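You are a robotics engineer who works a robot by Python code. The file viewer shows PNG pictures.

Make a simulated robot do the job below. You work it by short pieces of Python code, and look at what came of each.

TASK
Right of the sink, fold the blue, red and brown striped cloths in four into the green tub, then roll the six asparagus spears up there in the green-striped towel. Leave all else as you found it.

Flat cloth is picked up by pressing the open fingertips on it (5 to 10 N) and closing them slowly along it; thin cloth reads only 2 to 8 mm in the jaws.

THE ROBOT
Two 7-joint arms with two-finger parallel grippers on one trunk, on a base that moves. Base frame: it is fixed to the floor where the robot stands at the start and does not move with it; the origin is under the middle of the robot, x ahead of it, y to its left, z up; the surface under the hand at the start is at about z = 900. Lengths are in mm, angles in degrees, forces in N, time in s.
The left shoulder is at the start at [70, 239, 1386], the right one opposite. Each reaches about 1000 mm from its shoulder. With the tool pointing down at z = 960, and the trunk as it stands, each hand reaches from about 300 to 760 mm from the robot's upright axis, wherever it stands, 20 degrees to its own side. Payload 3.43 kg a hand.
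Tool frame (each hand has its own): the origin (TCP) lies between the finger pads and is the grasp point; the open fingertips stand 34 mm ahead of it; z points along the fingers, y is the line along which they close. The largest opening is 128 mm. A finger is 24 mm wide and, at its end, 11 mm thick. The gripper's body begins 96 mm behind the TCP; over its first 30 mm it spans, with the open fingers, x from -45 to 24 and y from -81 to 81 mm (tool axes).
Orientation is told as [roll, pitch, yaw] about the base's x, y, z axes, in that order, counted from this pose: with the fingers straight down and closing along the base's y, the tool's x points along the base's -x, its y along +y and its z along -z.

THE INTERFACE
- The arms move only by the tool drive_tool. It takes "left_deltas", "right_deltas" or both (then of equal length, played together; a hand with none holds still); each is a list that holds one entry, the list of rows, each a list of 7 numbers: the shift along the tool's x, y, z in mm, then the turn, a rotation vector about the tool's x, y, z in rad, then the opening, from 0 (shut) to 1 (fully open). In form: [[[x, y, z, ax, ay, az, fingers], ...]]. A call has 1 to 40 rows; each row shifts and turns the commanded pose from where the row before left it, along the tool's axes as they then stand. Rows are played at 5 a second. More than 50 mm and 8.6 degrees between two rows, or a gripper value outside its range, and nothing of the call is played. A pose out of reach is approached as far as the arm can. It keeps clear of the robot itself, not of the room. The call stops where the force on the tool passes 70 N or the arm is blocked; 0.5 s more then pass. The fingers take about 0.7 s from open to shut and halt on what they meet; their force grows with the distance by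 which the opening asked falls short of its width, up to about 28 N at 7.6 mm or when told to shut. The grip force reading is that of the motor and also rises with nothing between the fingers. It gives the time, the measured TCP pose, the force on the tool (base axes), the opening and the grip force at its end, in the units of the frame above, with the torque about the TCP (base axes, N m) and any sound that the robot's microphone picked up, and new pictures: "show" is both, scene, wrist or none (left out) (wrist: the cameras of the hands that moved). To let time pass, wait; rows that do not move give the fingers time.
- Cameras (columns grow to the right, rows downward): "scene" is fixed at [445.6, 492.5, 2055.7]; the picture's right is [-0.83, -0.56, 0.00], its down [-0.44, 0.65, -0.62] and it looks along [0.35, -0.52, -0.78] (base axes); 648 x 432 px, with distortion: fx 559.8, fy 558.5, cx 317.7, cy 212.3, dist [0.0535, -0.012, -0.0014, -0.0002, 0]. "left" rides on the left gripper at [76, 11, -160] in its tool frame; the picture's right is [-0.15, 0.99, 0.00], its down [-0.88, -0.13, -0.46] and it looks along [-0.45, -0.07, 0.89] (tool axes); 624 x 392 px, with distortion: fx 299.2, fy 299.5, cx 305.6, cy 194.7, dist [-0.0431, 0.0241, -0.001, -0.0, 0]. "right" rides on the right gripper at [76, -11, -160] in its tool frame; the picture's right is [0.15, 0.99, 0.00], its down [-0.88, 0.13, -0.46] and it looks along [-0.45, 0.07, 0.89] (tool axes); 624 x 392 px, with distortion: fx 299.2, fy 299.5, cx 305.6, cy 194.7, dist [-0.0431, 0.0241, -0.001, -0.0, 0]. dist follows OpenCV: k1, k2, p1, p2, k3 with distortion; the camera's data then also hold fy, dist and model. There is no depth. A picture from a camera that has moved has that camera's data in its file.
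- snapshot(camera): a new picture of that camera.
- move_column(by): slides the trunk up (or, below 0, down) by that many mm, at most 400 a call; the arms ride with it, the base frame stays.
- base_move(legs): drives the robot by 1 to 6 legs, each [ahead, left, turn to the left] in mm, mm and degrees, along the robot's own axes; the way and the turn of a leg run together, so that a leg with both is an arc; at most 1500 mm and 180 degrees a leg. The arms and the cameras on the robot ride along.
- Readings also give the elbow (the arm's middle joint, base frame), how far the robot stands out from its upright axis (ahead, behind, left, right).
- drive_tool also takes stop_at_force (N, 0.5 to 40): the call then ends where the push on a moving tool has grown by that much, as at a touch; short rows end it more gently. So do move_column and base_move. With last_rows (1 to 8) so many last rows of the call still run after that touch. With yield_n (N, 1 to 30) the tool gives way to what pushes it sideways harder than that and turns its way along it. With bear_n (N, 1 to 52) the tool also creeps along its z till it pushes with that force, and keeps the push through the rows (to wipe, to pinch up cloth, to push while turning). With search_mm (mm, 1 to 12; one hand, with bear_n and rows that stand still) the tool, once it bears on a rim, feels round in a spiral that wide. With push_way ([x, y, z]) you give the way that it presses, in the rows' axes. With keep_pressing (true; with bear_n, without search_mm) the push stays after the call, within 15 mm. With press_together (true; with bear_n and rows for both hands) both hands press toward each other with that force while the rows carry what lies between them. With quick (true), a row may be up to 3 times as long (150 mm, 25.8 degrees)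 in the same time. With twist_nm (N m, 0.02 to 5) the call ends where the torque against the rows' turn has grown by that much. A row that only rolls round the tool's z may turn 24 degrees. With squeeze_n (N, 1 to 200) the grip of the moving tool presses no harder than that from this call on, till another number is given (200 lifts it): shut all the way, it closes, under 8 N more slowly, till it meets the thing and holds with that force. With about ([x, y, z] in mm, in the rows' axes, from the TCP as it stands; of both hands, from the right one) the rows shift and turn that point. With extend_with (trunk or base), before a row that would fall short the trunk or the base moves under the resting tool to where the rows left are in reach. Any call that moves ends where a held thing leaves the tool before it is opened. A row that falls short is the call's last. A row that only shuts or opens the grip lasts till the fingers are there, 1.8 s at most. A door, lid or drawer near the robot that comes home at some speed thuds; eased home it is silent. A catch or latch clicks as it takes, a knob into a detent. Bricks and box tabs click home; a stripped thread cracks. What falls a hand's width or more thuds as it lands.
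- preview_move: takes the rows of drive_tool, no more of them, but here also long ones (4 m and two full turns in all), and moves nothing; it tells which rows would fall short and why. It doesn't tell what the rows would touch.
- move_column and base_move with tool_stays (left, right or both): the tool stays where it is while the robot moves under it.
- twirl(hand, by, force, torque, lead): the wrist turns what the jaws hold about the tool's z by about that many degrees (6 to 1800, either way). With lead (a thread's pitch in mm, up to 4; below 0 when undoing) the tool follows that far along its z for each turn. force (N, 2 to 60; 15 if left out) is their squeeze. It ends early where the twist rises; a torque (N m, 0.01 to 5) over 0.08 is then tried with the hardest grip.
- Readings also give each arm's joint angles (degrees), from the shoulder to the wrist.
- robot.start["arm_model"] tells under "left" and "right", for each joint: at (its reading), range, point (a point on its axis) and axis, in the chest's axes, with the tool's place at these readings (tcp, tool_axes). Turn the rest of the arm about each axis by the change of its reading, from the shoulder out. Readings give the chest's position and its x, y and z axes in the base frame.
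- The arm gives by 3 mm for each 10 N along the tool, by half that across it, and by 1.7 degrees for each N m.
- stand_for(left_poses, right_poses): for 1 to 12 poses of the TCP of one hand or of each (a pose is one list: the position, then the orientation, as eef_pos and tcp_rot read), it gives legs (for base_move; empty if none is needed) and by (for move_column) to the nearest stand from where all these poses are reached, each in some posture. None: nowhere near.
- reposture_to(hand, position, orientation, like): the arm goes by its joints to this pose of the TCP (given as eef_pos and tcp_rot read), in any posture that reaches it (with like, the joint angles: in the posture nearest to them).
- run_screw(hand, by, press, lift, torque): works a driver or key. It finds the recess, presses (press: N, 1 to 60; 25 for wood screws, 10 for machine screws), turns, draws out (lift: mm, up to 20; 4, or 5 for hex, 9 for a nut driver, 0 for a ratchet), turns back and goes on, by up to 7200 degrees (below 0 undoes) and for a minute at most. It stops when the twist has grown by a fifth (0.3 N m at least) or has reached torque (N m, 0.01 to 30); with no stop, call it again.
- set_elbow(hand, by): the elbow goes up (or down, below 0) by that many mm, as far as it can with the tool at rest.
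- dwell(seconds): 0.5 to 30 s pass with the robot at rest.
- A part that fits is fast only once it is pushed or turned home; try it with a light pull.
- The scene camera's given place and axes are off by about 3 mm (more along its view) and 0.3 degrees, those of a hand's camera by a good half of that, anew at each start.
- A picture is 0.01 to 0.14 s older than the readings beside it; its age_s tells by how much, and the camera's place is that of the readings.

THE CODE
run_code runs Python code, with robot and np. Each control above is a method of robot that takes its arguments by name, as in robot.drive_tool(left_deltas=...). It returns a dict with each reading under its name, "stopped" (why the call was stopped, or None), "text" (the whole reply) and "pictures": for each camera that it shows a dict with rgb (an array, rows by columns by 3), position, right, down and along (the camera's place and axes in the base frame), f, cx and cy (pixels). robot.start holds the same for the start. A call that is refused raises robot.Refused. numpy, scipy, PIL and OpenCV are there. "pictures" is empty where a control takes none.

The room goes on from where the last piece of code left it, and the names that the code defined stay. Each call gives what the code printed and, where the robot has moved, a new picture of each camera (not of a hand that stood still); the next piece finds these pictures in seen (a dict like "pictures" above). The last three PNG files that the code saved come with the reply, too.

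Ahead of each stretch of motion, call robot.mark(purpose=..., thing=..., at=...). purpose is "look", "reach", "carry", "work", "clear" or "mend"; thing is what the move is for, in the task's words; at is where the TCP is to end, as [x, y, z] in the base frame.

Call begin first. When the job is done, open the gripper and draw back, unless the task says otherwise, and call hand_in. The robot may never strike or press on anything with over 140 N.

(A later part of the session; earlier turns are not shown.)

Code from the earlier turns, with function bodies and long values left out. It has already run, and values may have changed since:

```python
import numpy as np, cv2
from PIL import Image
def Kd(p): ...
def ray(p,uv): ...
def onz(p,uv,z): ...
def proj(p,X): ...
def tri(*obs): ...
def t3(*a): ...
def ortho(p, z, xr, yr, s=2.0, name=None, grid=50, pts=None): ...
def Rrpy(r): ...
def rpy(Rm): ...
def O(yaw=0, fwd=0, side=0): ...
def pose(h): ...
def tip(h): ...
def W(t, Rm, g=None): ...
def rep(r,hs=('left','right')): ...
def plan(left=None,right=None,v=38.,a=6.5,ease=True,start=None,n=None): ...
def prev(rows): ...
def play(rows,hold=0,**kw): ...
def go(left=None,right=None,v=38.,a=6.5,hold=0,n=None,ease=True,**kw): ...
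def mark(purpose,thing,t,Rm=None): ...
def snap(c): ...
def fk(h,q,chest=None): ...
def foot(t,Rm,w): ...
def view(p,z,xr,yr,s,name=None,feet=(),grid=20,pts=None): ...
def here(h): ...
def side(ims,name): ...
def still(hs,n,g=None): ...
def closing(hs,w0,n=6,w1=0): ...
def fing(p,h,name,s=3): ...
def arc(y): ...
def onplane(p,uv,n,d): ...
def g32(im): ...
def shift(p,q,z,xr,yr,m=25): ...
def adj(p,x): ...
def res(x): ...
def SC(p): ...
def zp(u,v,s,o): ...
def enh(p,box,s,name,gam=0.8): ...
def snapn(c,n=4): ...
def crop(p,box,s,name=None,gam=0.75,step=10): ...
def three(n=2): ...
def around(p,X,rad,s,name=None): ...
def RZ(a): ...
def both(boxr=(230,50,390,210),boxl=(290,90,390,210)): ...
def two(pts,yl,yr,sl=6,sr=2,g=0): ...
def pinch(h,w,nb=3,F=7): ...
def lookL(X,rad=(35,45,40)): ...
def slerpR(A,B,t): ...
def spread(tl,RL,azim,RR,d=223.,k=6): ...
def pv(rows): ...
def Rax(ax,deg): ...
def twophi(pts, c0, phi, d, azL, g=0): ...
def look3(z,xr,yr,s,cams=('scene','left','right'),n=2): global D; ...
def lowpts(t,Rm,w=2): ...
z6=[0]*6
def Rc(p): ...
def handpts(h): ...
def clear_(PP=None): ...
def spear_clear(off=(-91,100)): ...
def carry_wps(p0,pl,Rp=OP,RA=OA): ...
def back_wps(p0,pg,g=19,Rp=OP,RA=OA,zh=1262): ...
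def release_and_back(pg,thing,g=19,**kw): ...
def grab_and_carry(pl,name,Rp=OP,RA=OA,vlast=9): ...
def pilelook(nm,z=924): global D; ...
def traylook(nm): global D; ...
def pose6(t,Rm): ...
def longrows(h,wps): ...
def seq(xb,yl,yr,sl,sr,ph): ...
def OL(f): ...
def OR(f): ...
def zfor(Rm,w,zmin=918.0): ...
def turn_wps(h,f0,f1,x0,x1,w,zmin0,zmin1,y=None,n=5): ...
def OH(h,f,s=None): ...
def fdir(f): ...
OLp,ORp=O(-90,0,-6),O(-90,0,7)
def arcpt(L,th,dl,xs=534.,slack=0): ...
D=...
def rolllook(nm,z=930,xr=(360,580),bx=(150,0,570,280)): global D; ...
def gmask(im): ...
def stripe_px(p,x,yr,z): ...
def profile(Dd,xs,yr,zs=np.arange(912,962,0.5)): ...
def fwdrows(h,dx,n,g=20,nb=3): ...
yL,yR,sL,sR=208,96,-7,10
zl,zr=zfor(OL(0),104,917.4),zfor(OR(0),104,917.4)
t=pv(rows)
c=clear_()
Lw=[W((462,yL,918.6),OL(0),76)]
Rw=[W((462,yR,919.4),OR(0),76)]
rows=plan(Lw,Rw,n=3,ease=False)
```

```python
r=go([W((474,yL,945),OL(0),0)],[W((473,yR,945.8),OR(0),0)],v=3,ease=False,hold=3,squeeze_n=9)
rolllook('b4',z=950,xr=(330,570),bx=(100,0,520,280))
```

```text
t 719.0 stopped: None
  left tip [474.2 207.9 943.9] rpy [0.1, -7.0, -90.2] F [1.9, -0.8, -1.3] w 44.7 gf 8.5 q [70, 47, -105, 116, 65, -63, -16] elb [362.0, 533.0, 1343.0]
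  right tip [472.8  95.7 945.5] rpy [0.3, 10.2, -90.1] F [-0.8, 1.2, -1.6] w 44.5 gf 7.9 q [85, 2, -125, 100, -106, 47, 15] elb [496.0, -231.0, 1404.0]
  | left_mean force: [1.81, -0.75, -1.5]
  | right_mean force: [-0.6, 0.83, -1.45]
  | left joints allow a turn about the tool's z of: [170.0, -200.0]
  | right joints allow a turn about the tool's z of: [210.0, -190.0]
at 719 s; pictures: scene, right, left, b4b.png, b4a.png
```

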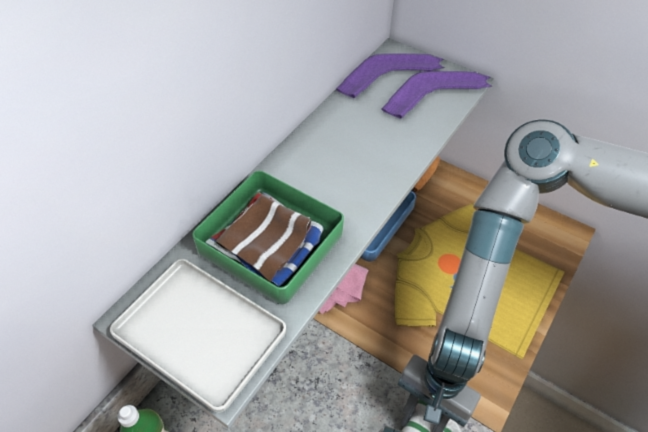

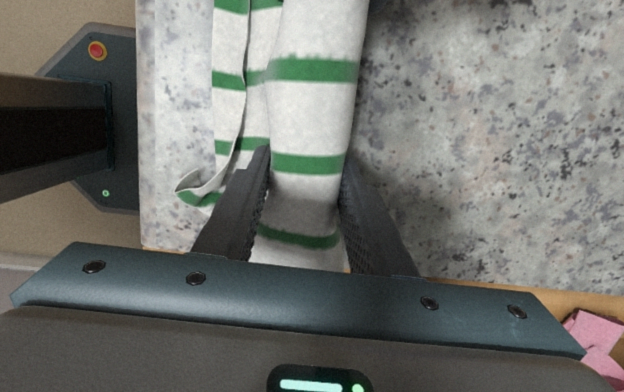

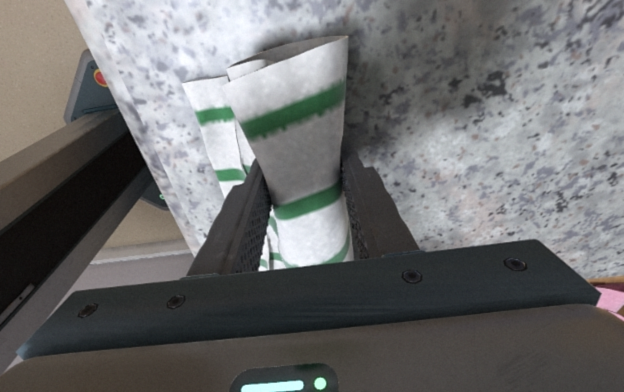

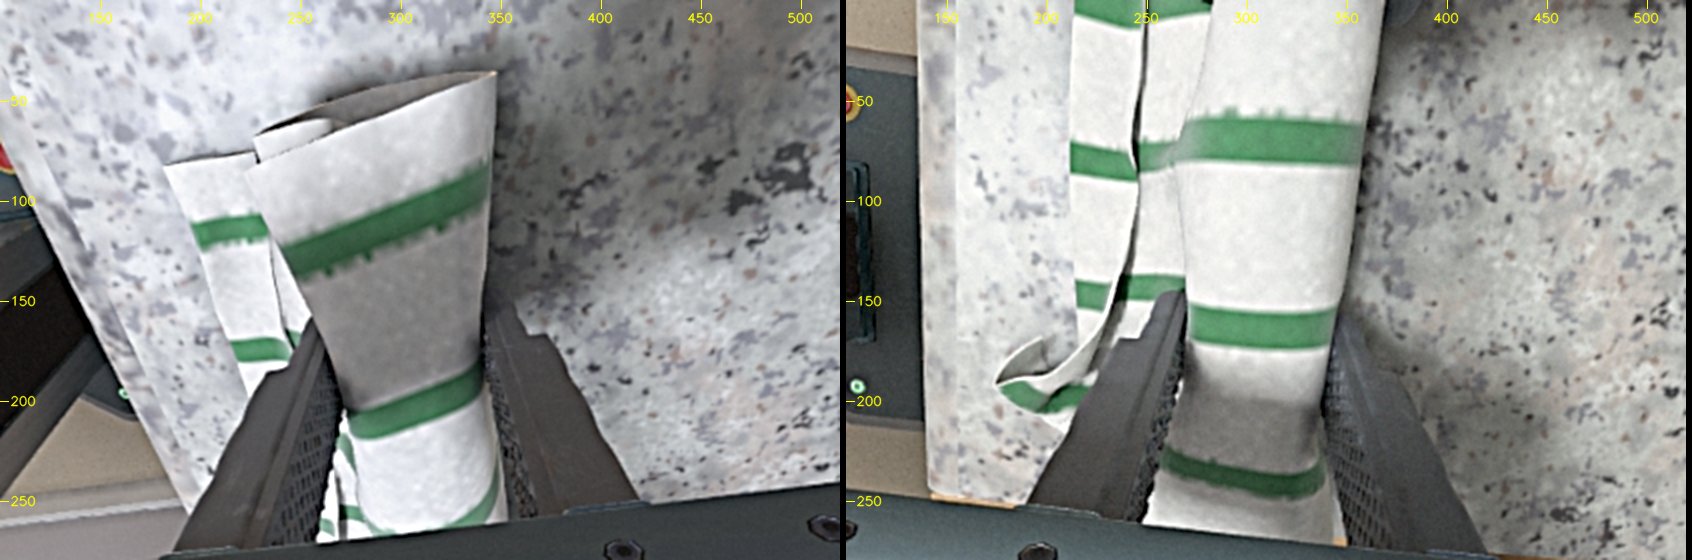

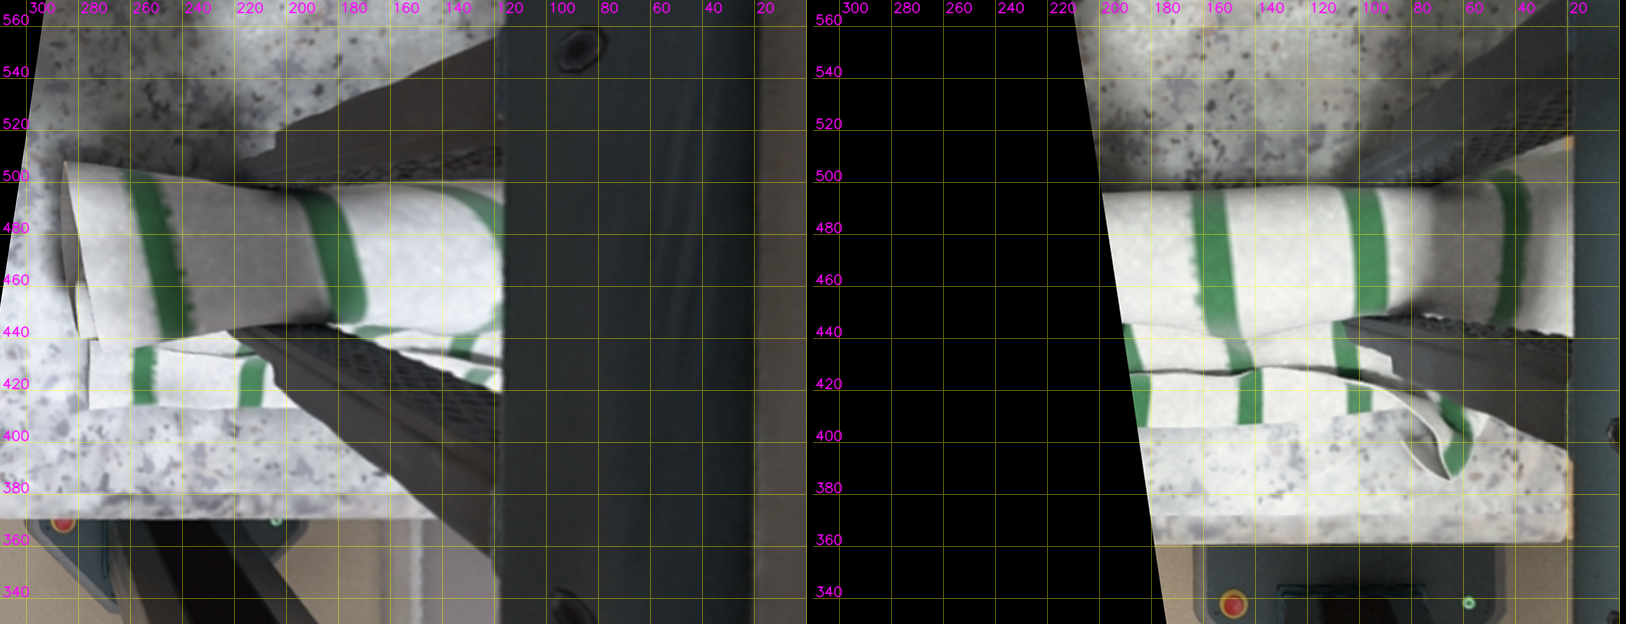

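```python
Lw=[W((500,yL,975),OL(0),0),W((535,yL,1010),OL(0),0)];Rw=[W((499.6,yR,975.8),OR(0),0),W((534.6,yR,1010.8),OR(0),0)]
rows=plan(Lw,Rw,v=9)
t=pv(rows);c=clear_();print(t,c)
assert 'every row' in t
mark('work','roll: wind the towel end under the bundle',Lw[-1][0],OL(0))
r=play(rows)
rolllook('b5',z=990,xr=(420,640),bx=(100,0,520,280))
```

```text
n=12 every row is in reach {}
t 721.8 stopped: None
  left tip [ 535.2  207.8 1009.8] rpy [-0.2, -6.8, -89.8] F [2.4, 1.3, -1.5] w 44.7 gf 8.0 q [77, 46, -101, 111, 76, -68, -22] elb [381.0, 525.0, 1380.0]
  right tip [ 534.8   95.6 1010.2] rpy [0.0, 10.0, -89.9] F [-1.8, -0.6, -1.1] w 44.5 gf 8.0 q [90, 5, -120, 95, -92, 50, 1] elb [499.0, -245.0, 1446.0]
  | left joints allow a turn about the tool's z of: [150.0, -200.0]
  | right joints allow a turn about the tool's z of: [170.0, -170.0]
at 722 s; pictures: scene, right, left, b5b.png, b5a.png
```

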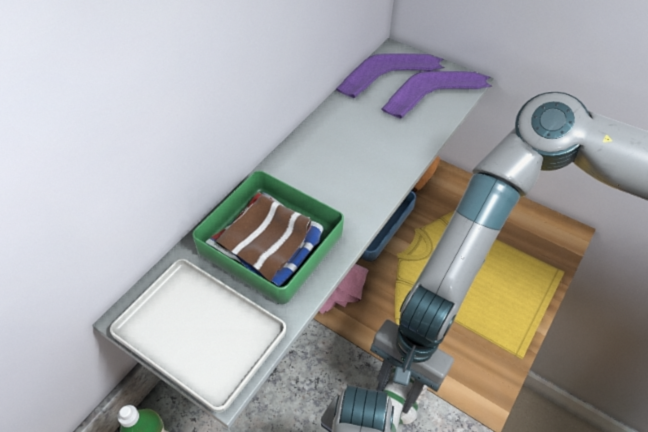

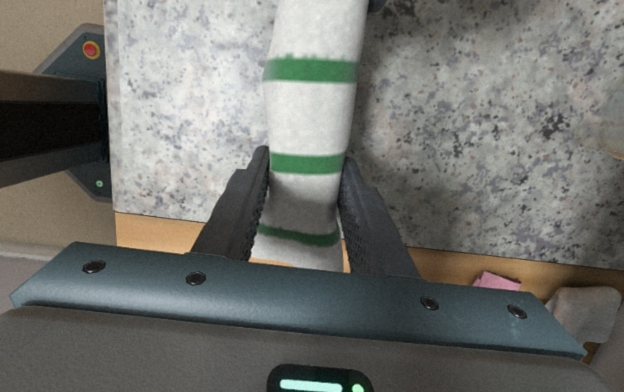

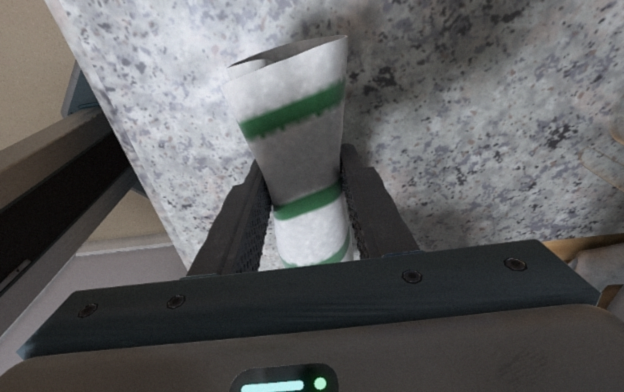

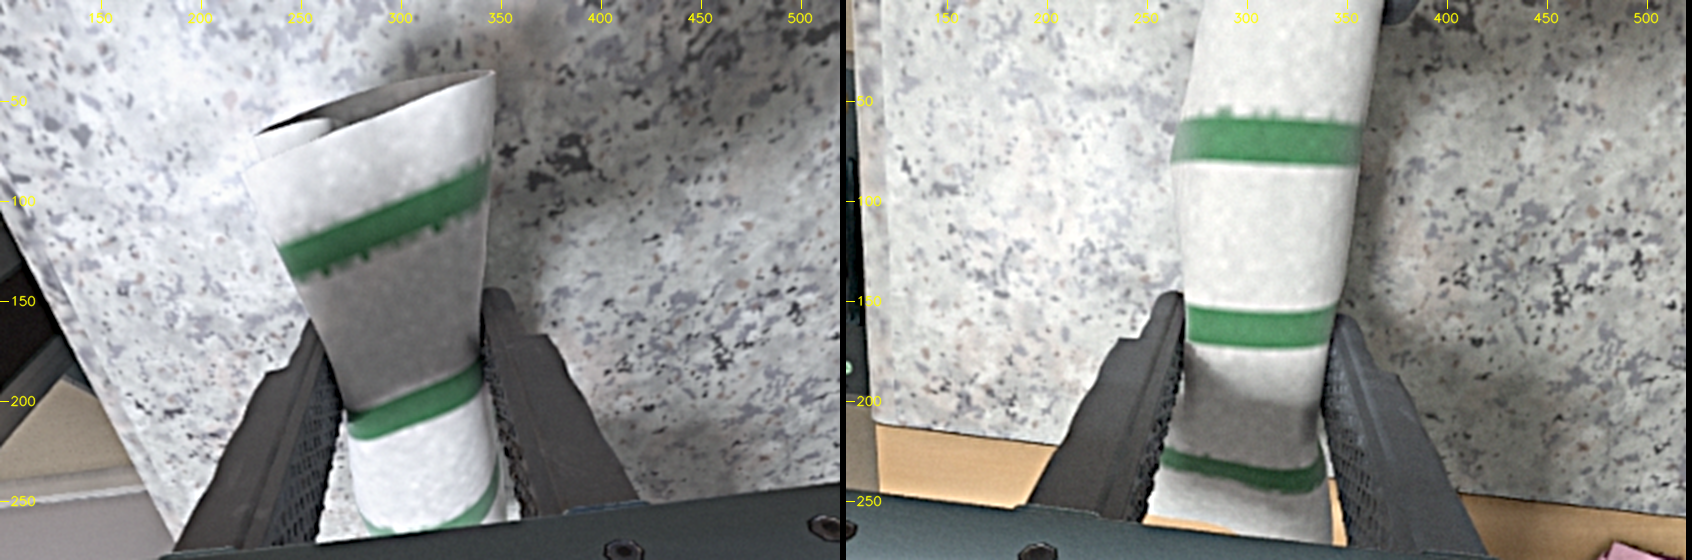

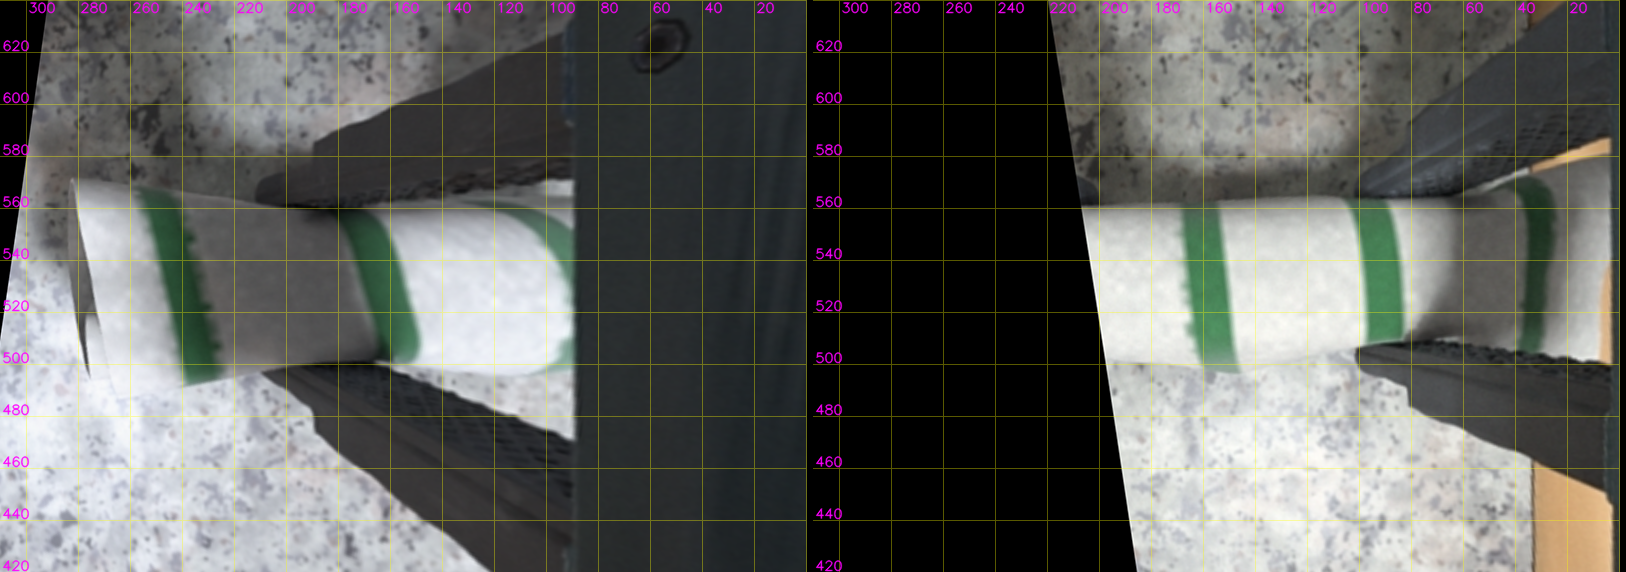

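```python
P=[(520,1002,0),(490,978,-1),(458,950,-6),(442,936,-11),(439,932,-12)]
Lw=[W((x,yL,z),OL(f),0) for x,z,f in P];Rw=[W((x,yR,z+0.6),OR(f),0) for x,z,f in P]
rows=plan(Lw,Rw,v=[9,10,10,8,4])
t=pv(rows);c=clear_();print(t,c,lowpts(Rw[-1][0],Rw[-1][1],45))
assert 'every row' in t
mark('work','roll: wind the towel end under the bundle',Lw[-1][0],Lw[-1][1])
r=play(rows,hold=2)
rolllook('b6',z=920,xr=(350,570),bx=(100,0,520,280))
```

```text
n=16 every row is in reach {} (array([[ 545.,   33., 1033.],
       [ 545.,  100., 1045.]]), array([472.,  85., 924.]))
t 724.5 stopped: stopped in row 6 (left hand): the held thing left the tool; the commanded pose is now the measured one
  left tip [498.8 208.4 986. ] rpy [-0.8, -7.3, -90.2] F [0.6, -0.6, -0.3] w 15.6 gf 0.0 q [74, 48, -102, 115, 72, -66, -20] elb [368.0, 534.0, 1365.0]
  right tip [499.7  97.  987.2] rpy [-0.6, 9.9, -90.2] F [0.6, 0.8, -0.3] w 14.6 gf 0.0 q [89, 4, -122, 98, -98, 49, 8] elb [499.0, -238.0, 1435.0]
  | left joints allow a turn about the tool's z of: [160.0, -200.0]
  | right joints allow a turn about the tool's z of: [170.0, -180.0]
  | heard: thud, thud
  | stopped in row 6 (left hand): the held thing left the tool; the commanded pose is now the measured one
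at 725 s; pictures: scene, right, left, b6b.png, b6a.png
```

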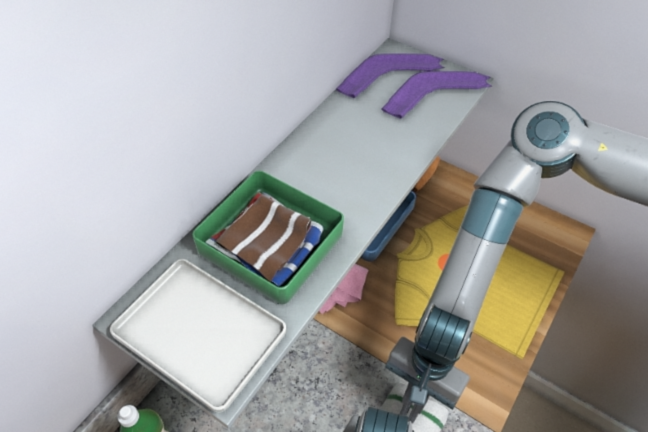

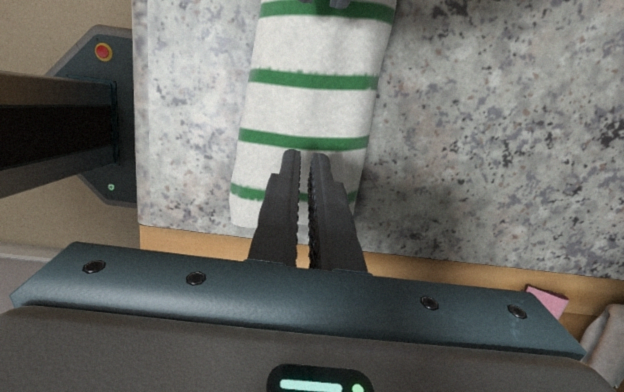

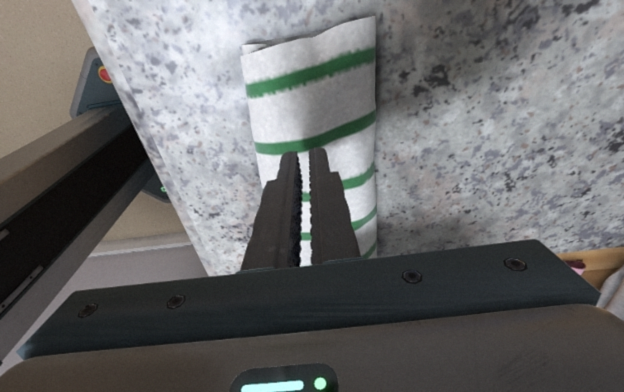

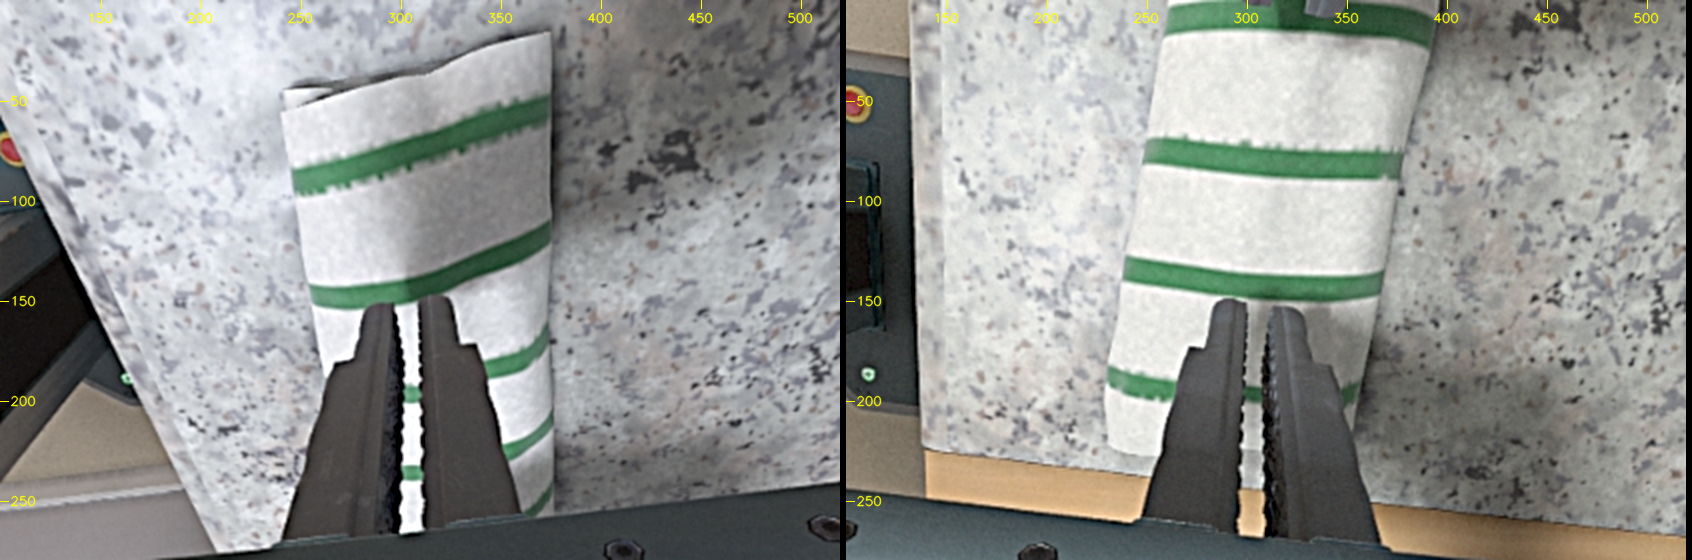

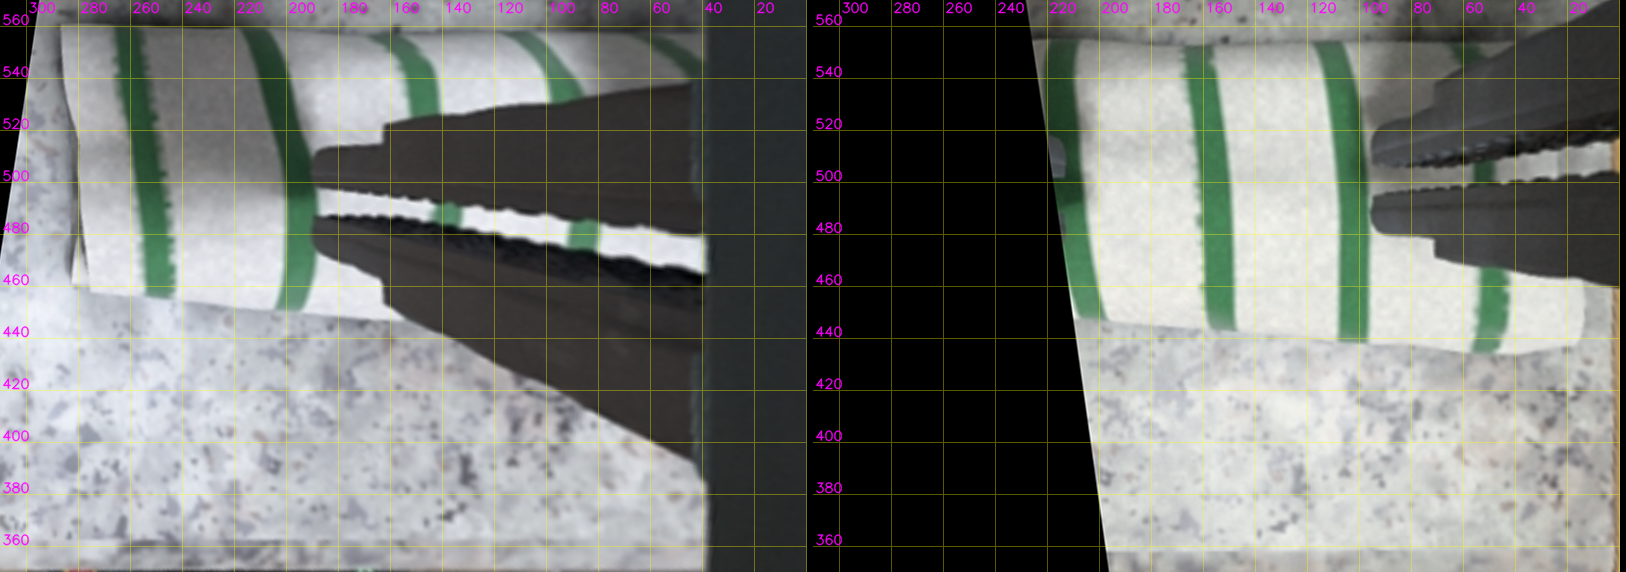

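```python
import inspect
print(tip('left'), tip('right'))
```

```text
[498.81020993 208.3819078  985.97887627] [499.66436531  97.04647609 987.20811939]
at 725 s; pictures: none, as the robot has not moved
```

```python
rolllook('p',z=930,xr=(360,620),bx=(100,0,600,300))
Image.fromarray(view(D['scene'],925,(340,660),(-20,340),3.0)).save('ps.png')
```

```text
at 725 s; pictures: pa.png, ps.png
```

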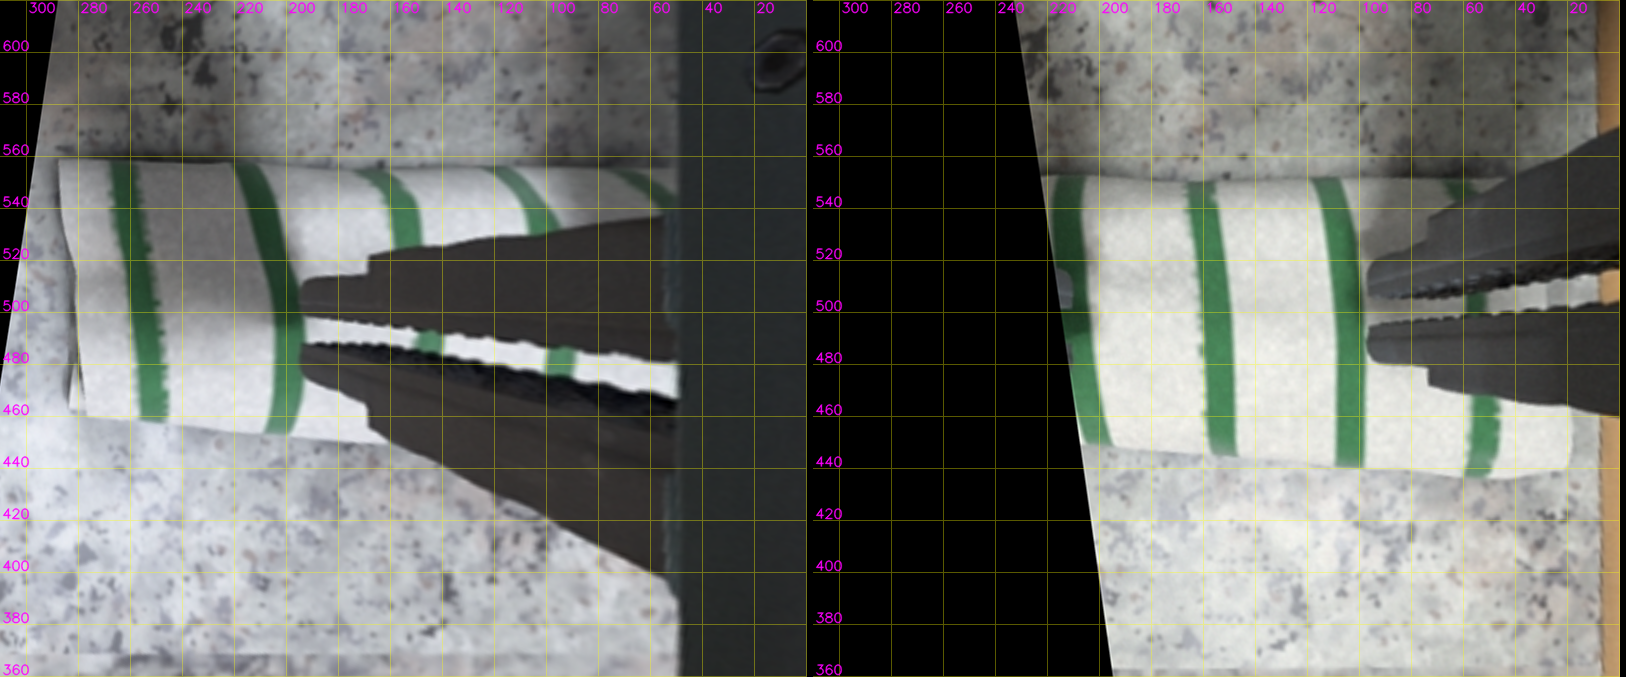

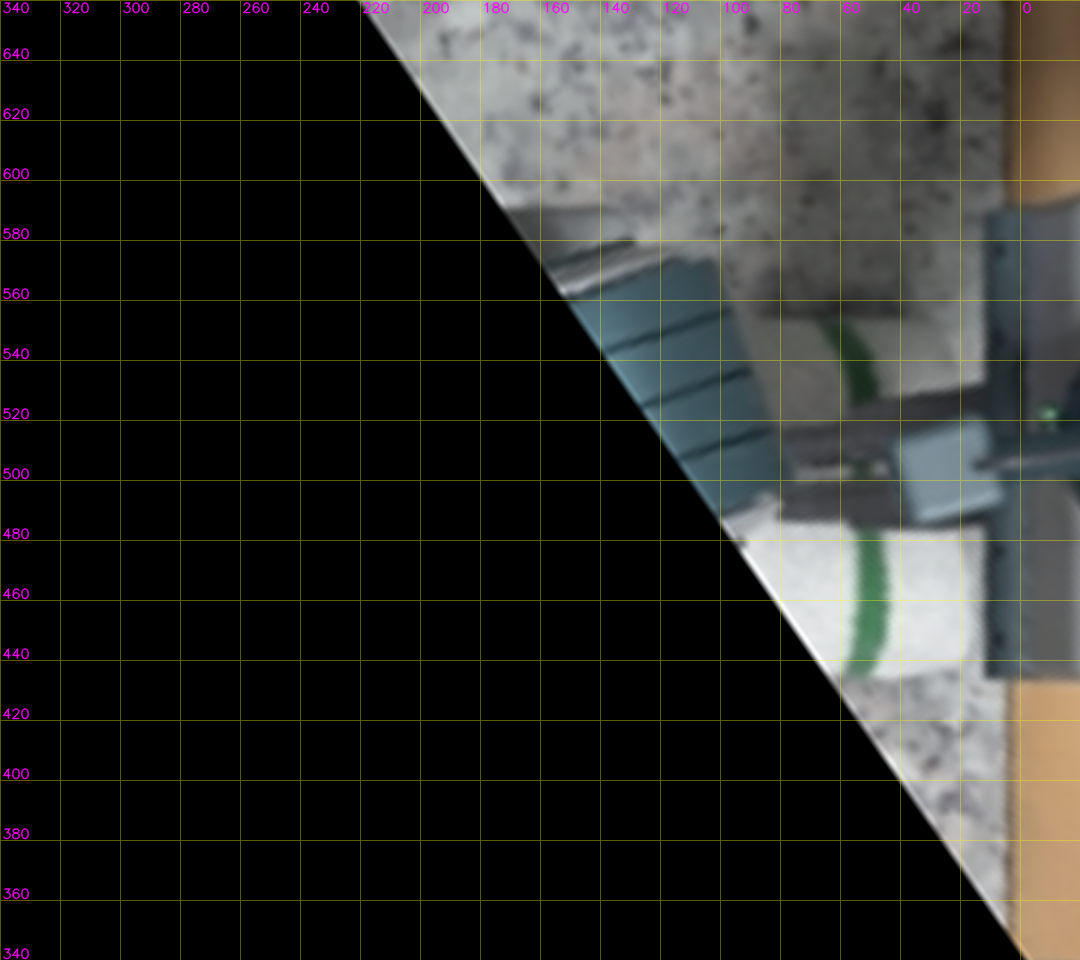

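View pb.png

```text
The path pb.png is not an absolute path, it should start with `/`. Maybe you meant /pb.png?
```

```python
side([crop(D['left'],(0,0,624,392),1.5,step=50,gam=0.8),crop(D['right'],(0,0,624,392),1.5,step=50,gam=0.8)],'q1.png')
crop(D['scene'],(0,0,648,432),2.2,'q2.png',step=50,gam=0.9)
print(D['left']['position'],D['right']['position'])
print(profile(D,range(440,565,8),(140,175)))
```

```text
[ 511.6  308.  1167.6] [ 490.5  137.6 1190.7]
[(488, 942.4, 153.5), (528, 936.8, 157.9), (536, 937.1, 159.0), (544, 935.6, 160.7)]
at 725 s; pictures: q1.png, q2.png
```

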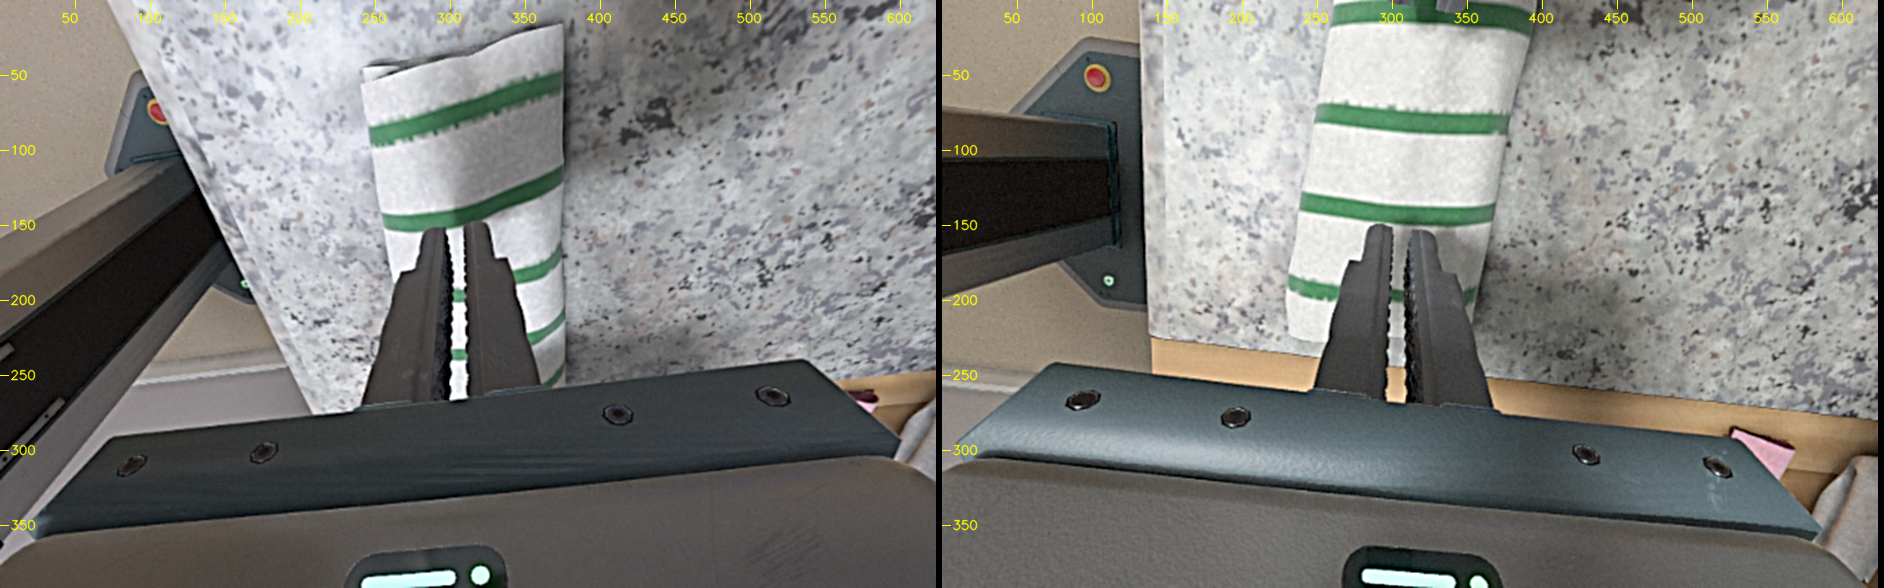

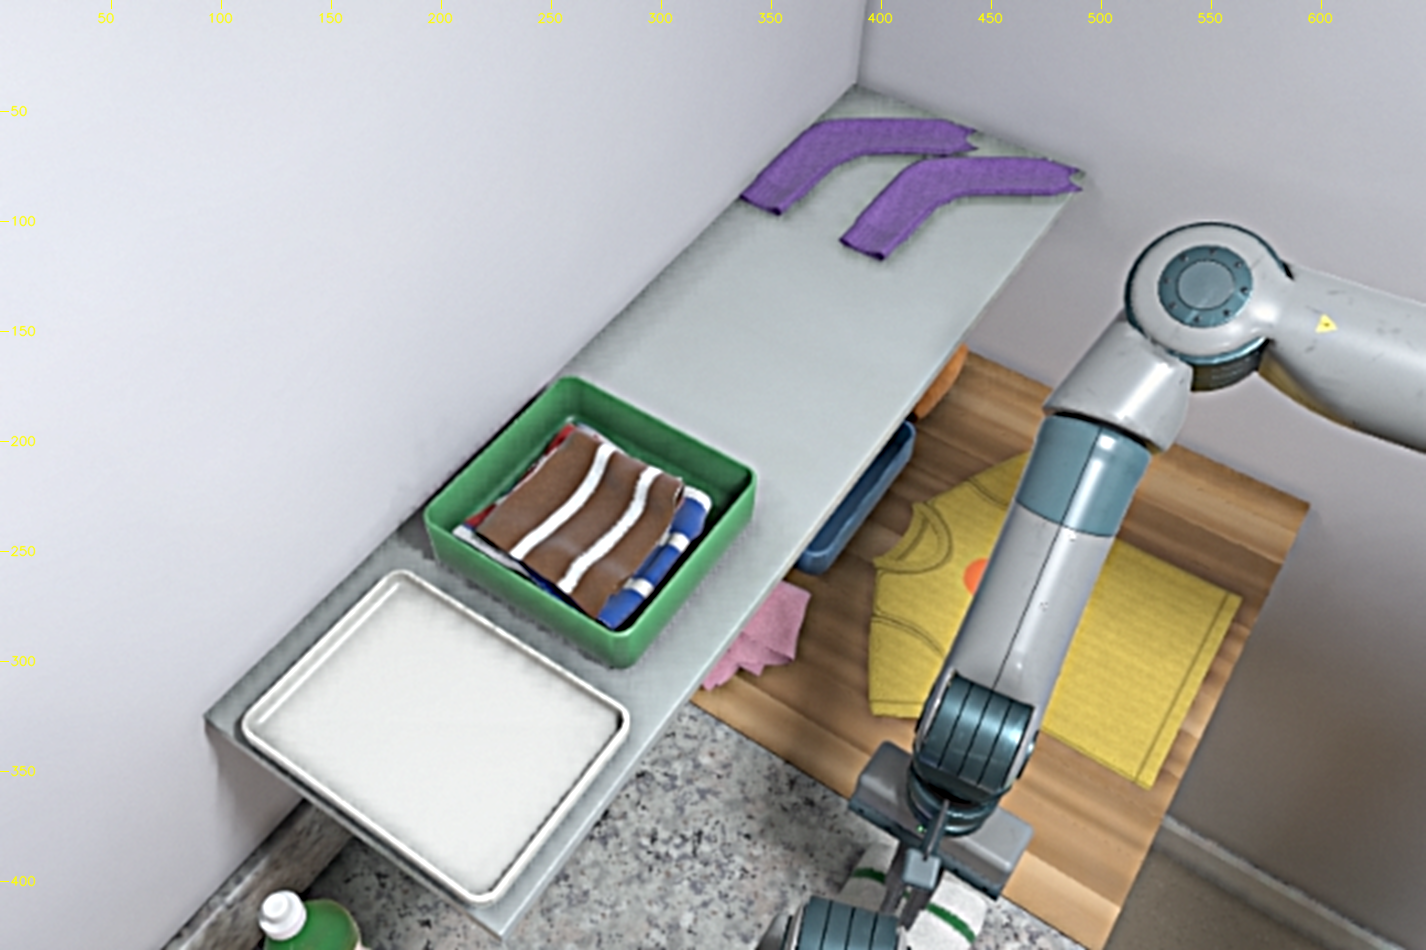

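```python
import time
D=three(8)
side([crop(D['left'],(225,0,400,110),5,step=25,gam=1.0),crop(D['right'],(215,150,390,260),5,step=25,gam=1.0)],'q1.png')
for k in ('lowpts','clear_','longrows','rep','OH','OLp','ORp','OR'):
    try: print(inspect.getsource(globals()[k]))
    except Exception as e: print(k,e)
```

```text
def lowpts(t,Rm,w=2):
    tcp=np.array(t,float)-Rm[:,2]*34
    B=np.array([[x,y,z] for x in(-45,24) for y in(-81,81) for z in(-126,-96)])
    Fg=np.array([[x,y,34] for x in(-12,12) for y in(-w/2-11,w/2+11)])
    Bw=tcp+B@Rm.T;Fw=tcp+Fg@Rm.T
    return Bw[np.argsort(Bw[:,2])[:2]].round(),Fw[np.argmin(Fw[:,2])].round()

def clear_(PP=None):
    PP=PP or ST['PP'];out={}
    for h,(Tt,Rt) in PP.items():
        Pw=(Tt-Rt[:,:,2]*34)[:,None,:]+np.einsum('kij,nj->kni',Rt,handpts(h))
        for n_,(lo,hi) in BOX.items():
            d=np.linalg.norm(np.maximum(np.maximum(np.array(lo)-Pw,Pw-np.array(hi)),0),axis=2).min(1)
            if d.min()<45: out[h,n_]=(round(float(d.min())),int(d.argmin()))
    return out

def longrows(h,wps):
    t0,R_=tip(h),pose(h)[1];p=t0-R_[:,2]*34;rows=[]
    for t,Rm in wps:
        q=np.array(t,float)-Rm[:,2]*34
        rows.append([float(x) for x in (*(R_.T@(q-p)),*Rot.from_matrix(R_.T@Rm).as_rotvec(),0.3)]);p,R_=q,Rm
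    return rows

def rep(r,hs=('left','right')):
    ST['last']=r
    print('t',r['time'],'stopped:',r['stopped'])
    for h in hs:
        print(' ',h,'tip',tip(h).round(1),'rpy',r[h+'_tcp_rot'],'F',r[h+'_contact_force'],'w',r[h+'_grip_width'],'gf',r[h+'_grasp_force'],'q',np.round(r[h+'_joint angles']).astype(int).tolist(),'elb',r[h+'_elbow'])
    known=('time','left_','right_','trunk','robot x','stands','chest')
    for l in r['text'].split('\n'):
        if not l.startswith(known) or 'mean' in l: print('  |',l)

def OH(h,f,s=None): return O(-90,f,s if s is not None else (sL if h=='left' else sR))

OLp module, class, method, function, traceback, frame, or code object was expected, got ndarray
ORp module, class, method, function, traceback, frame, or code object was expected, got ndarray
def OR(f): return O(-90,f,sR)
at 725 s; pictures: q1.png
```

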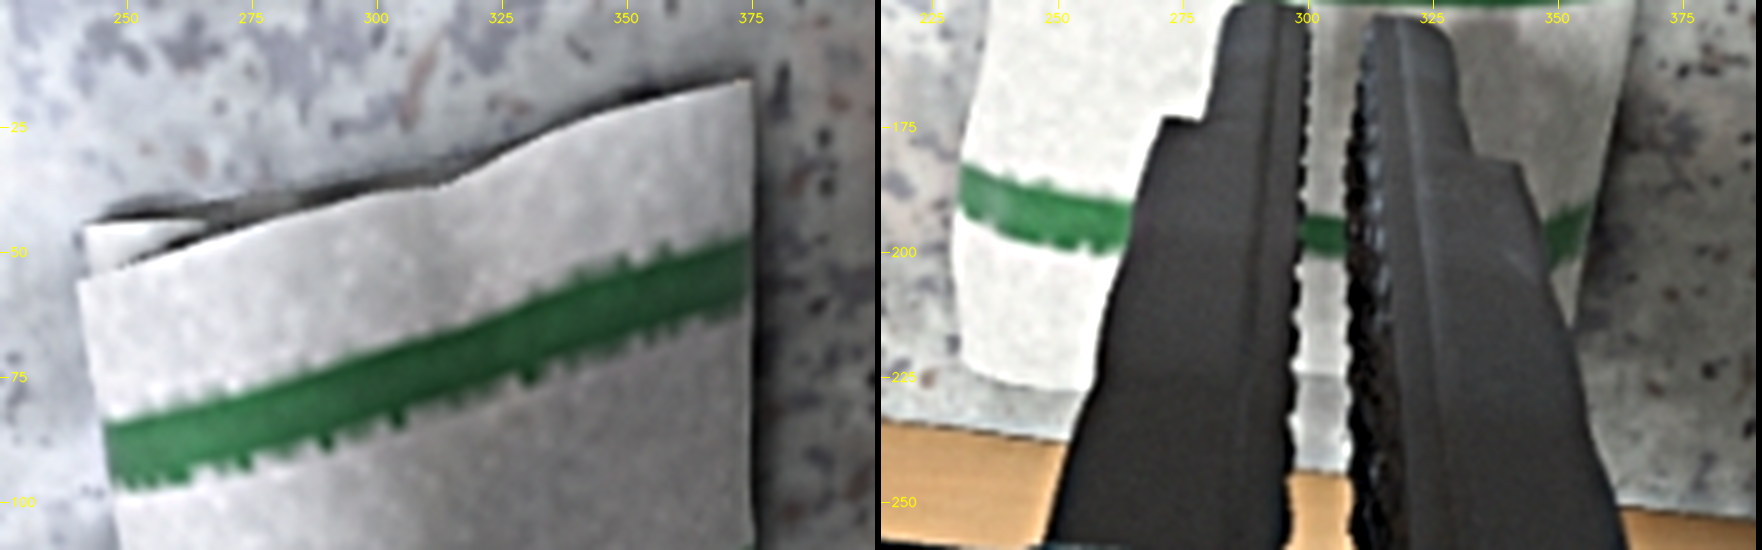

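```python
import scipy,cv2
print(np.__version__,scipy.__version__,cv2.__version__)
try:
    import numba; print('numba',numba.__version__)
except Exception as e: print('no numba')
t=time.time();a=np.random.rand(32,6,16,2)
for i in range(2000): b=(a*a).sum(-1)
print((time.time()-t)/2000*1e6,'us')
t=time.time();s=0.
for i in range(2000000): s+=i*0.5
print((time.time()-t)/2,'us per op')
```

```text
2.3.5 1.16.1 4.12.0
no numba
44.548630714416504 us
0.0678626298904419 us per op
at 725 s; pictures: none, as the robot has not moved
```

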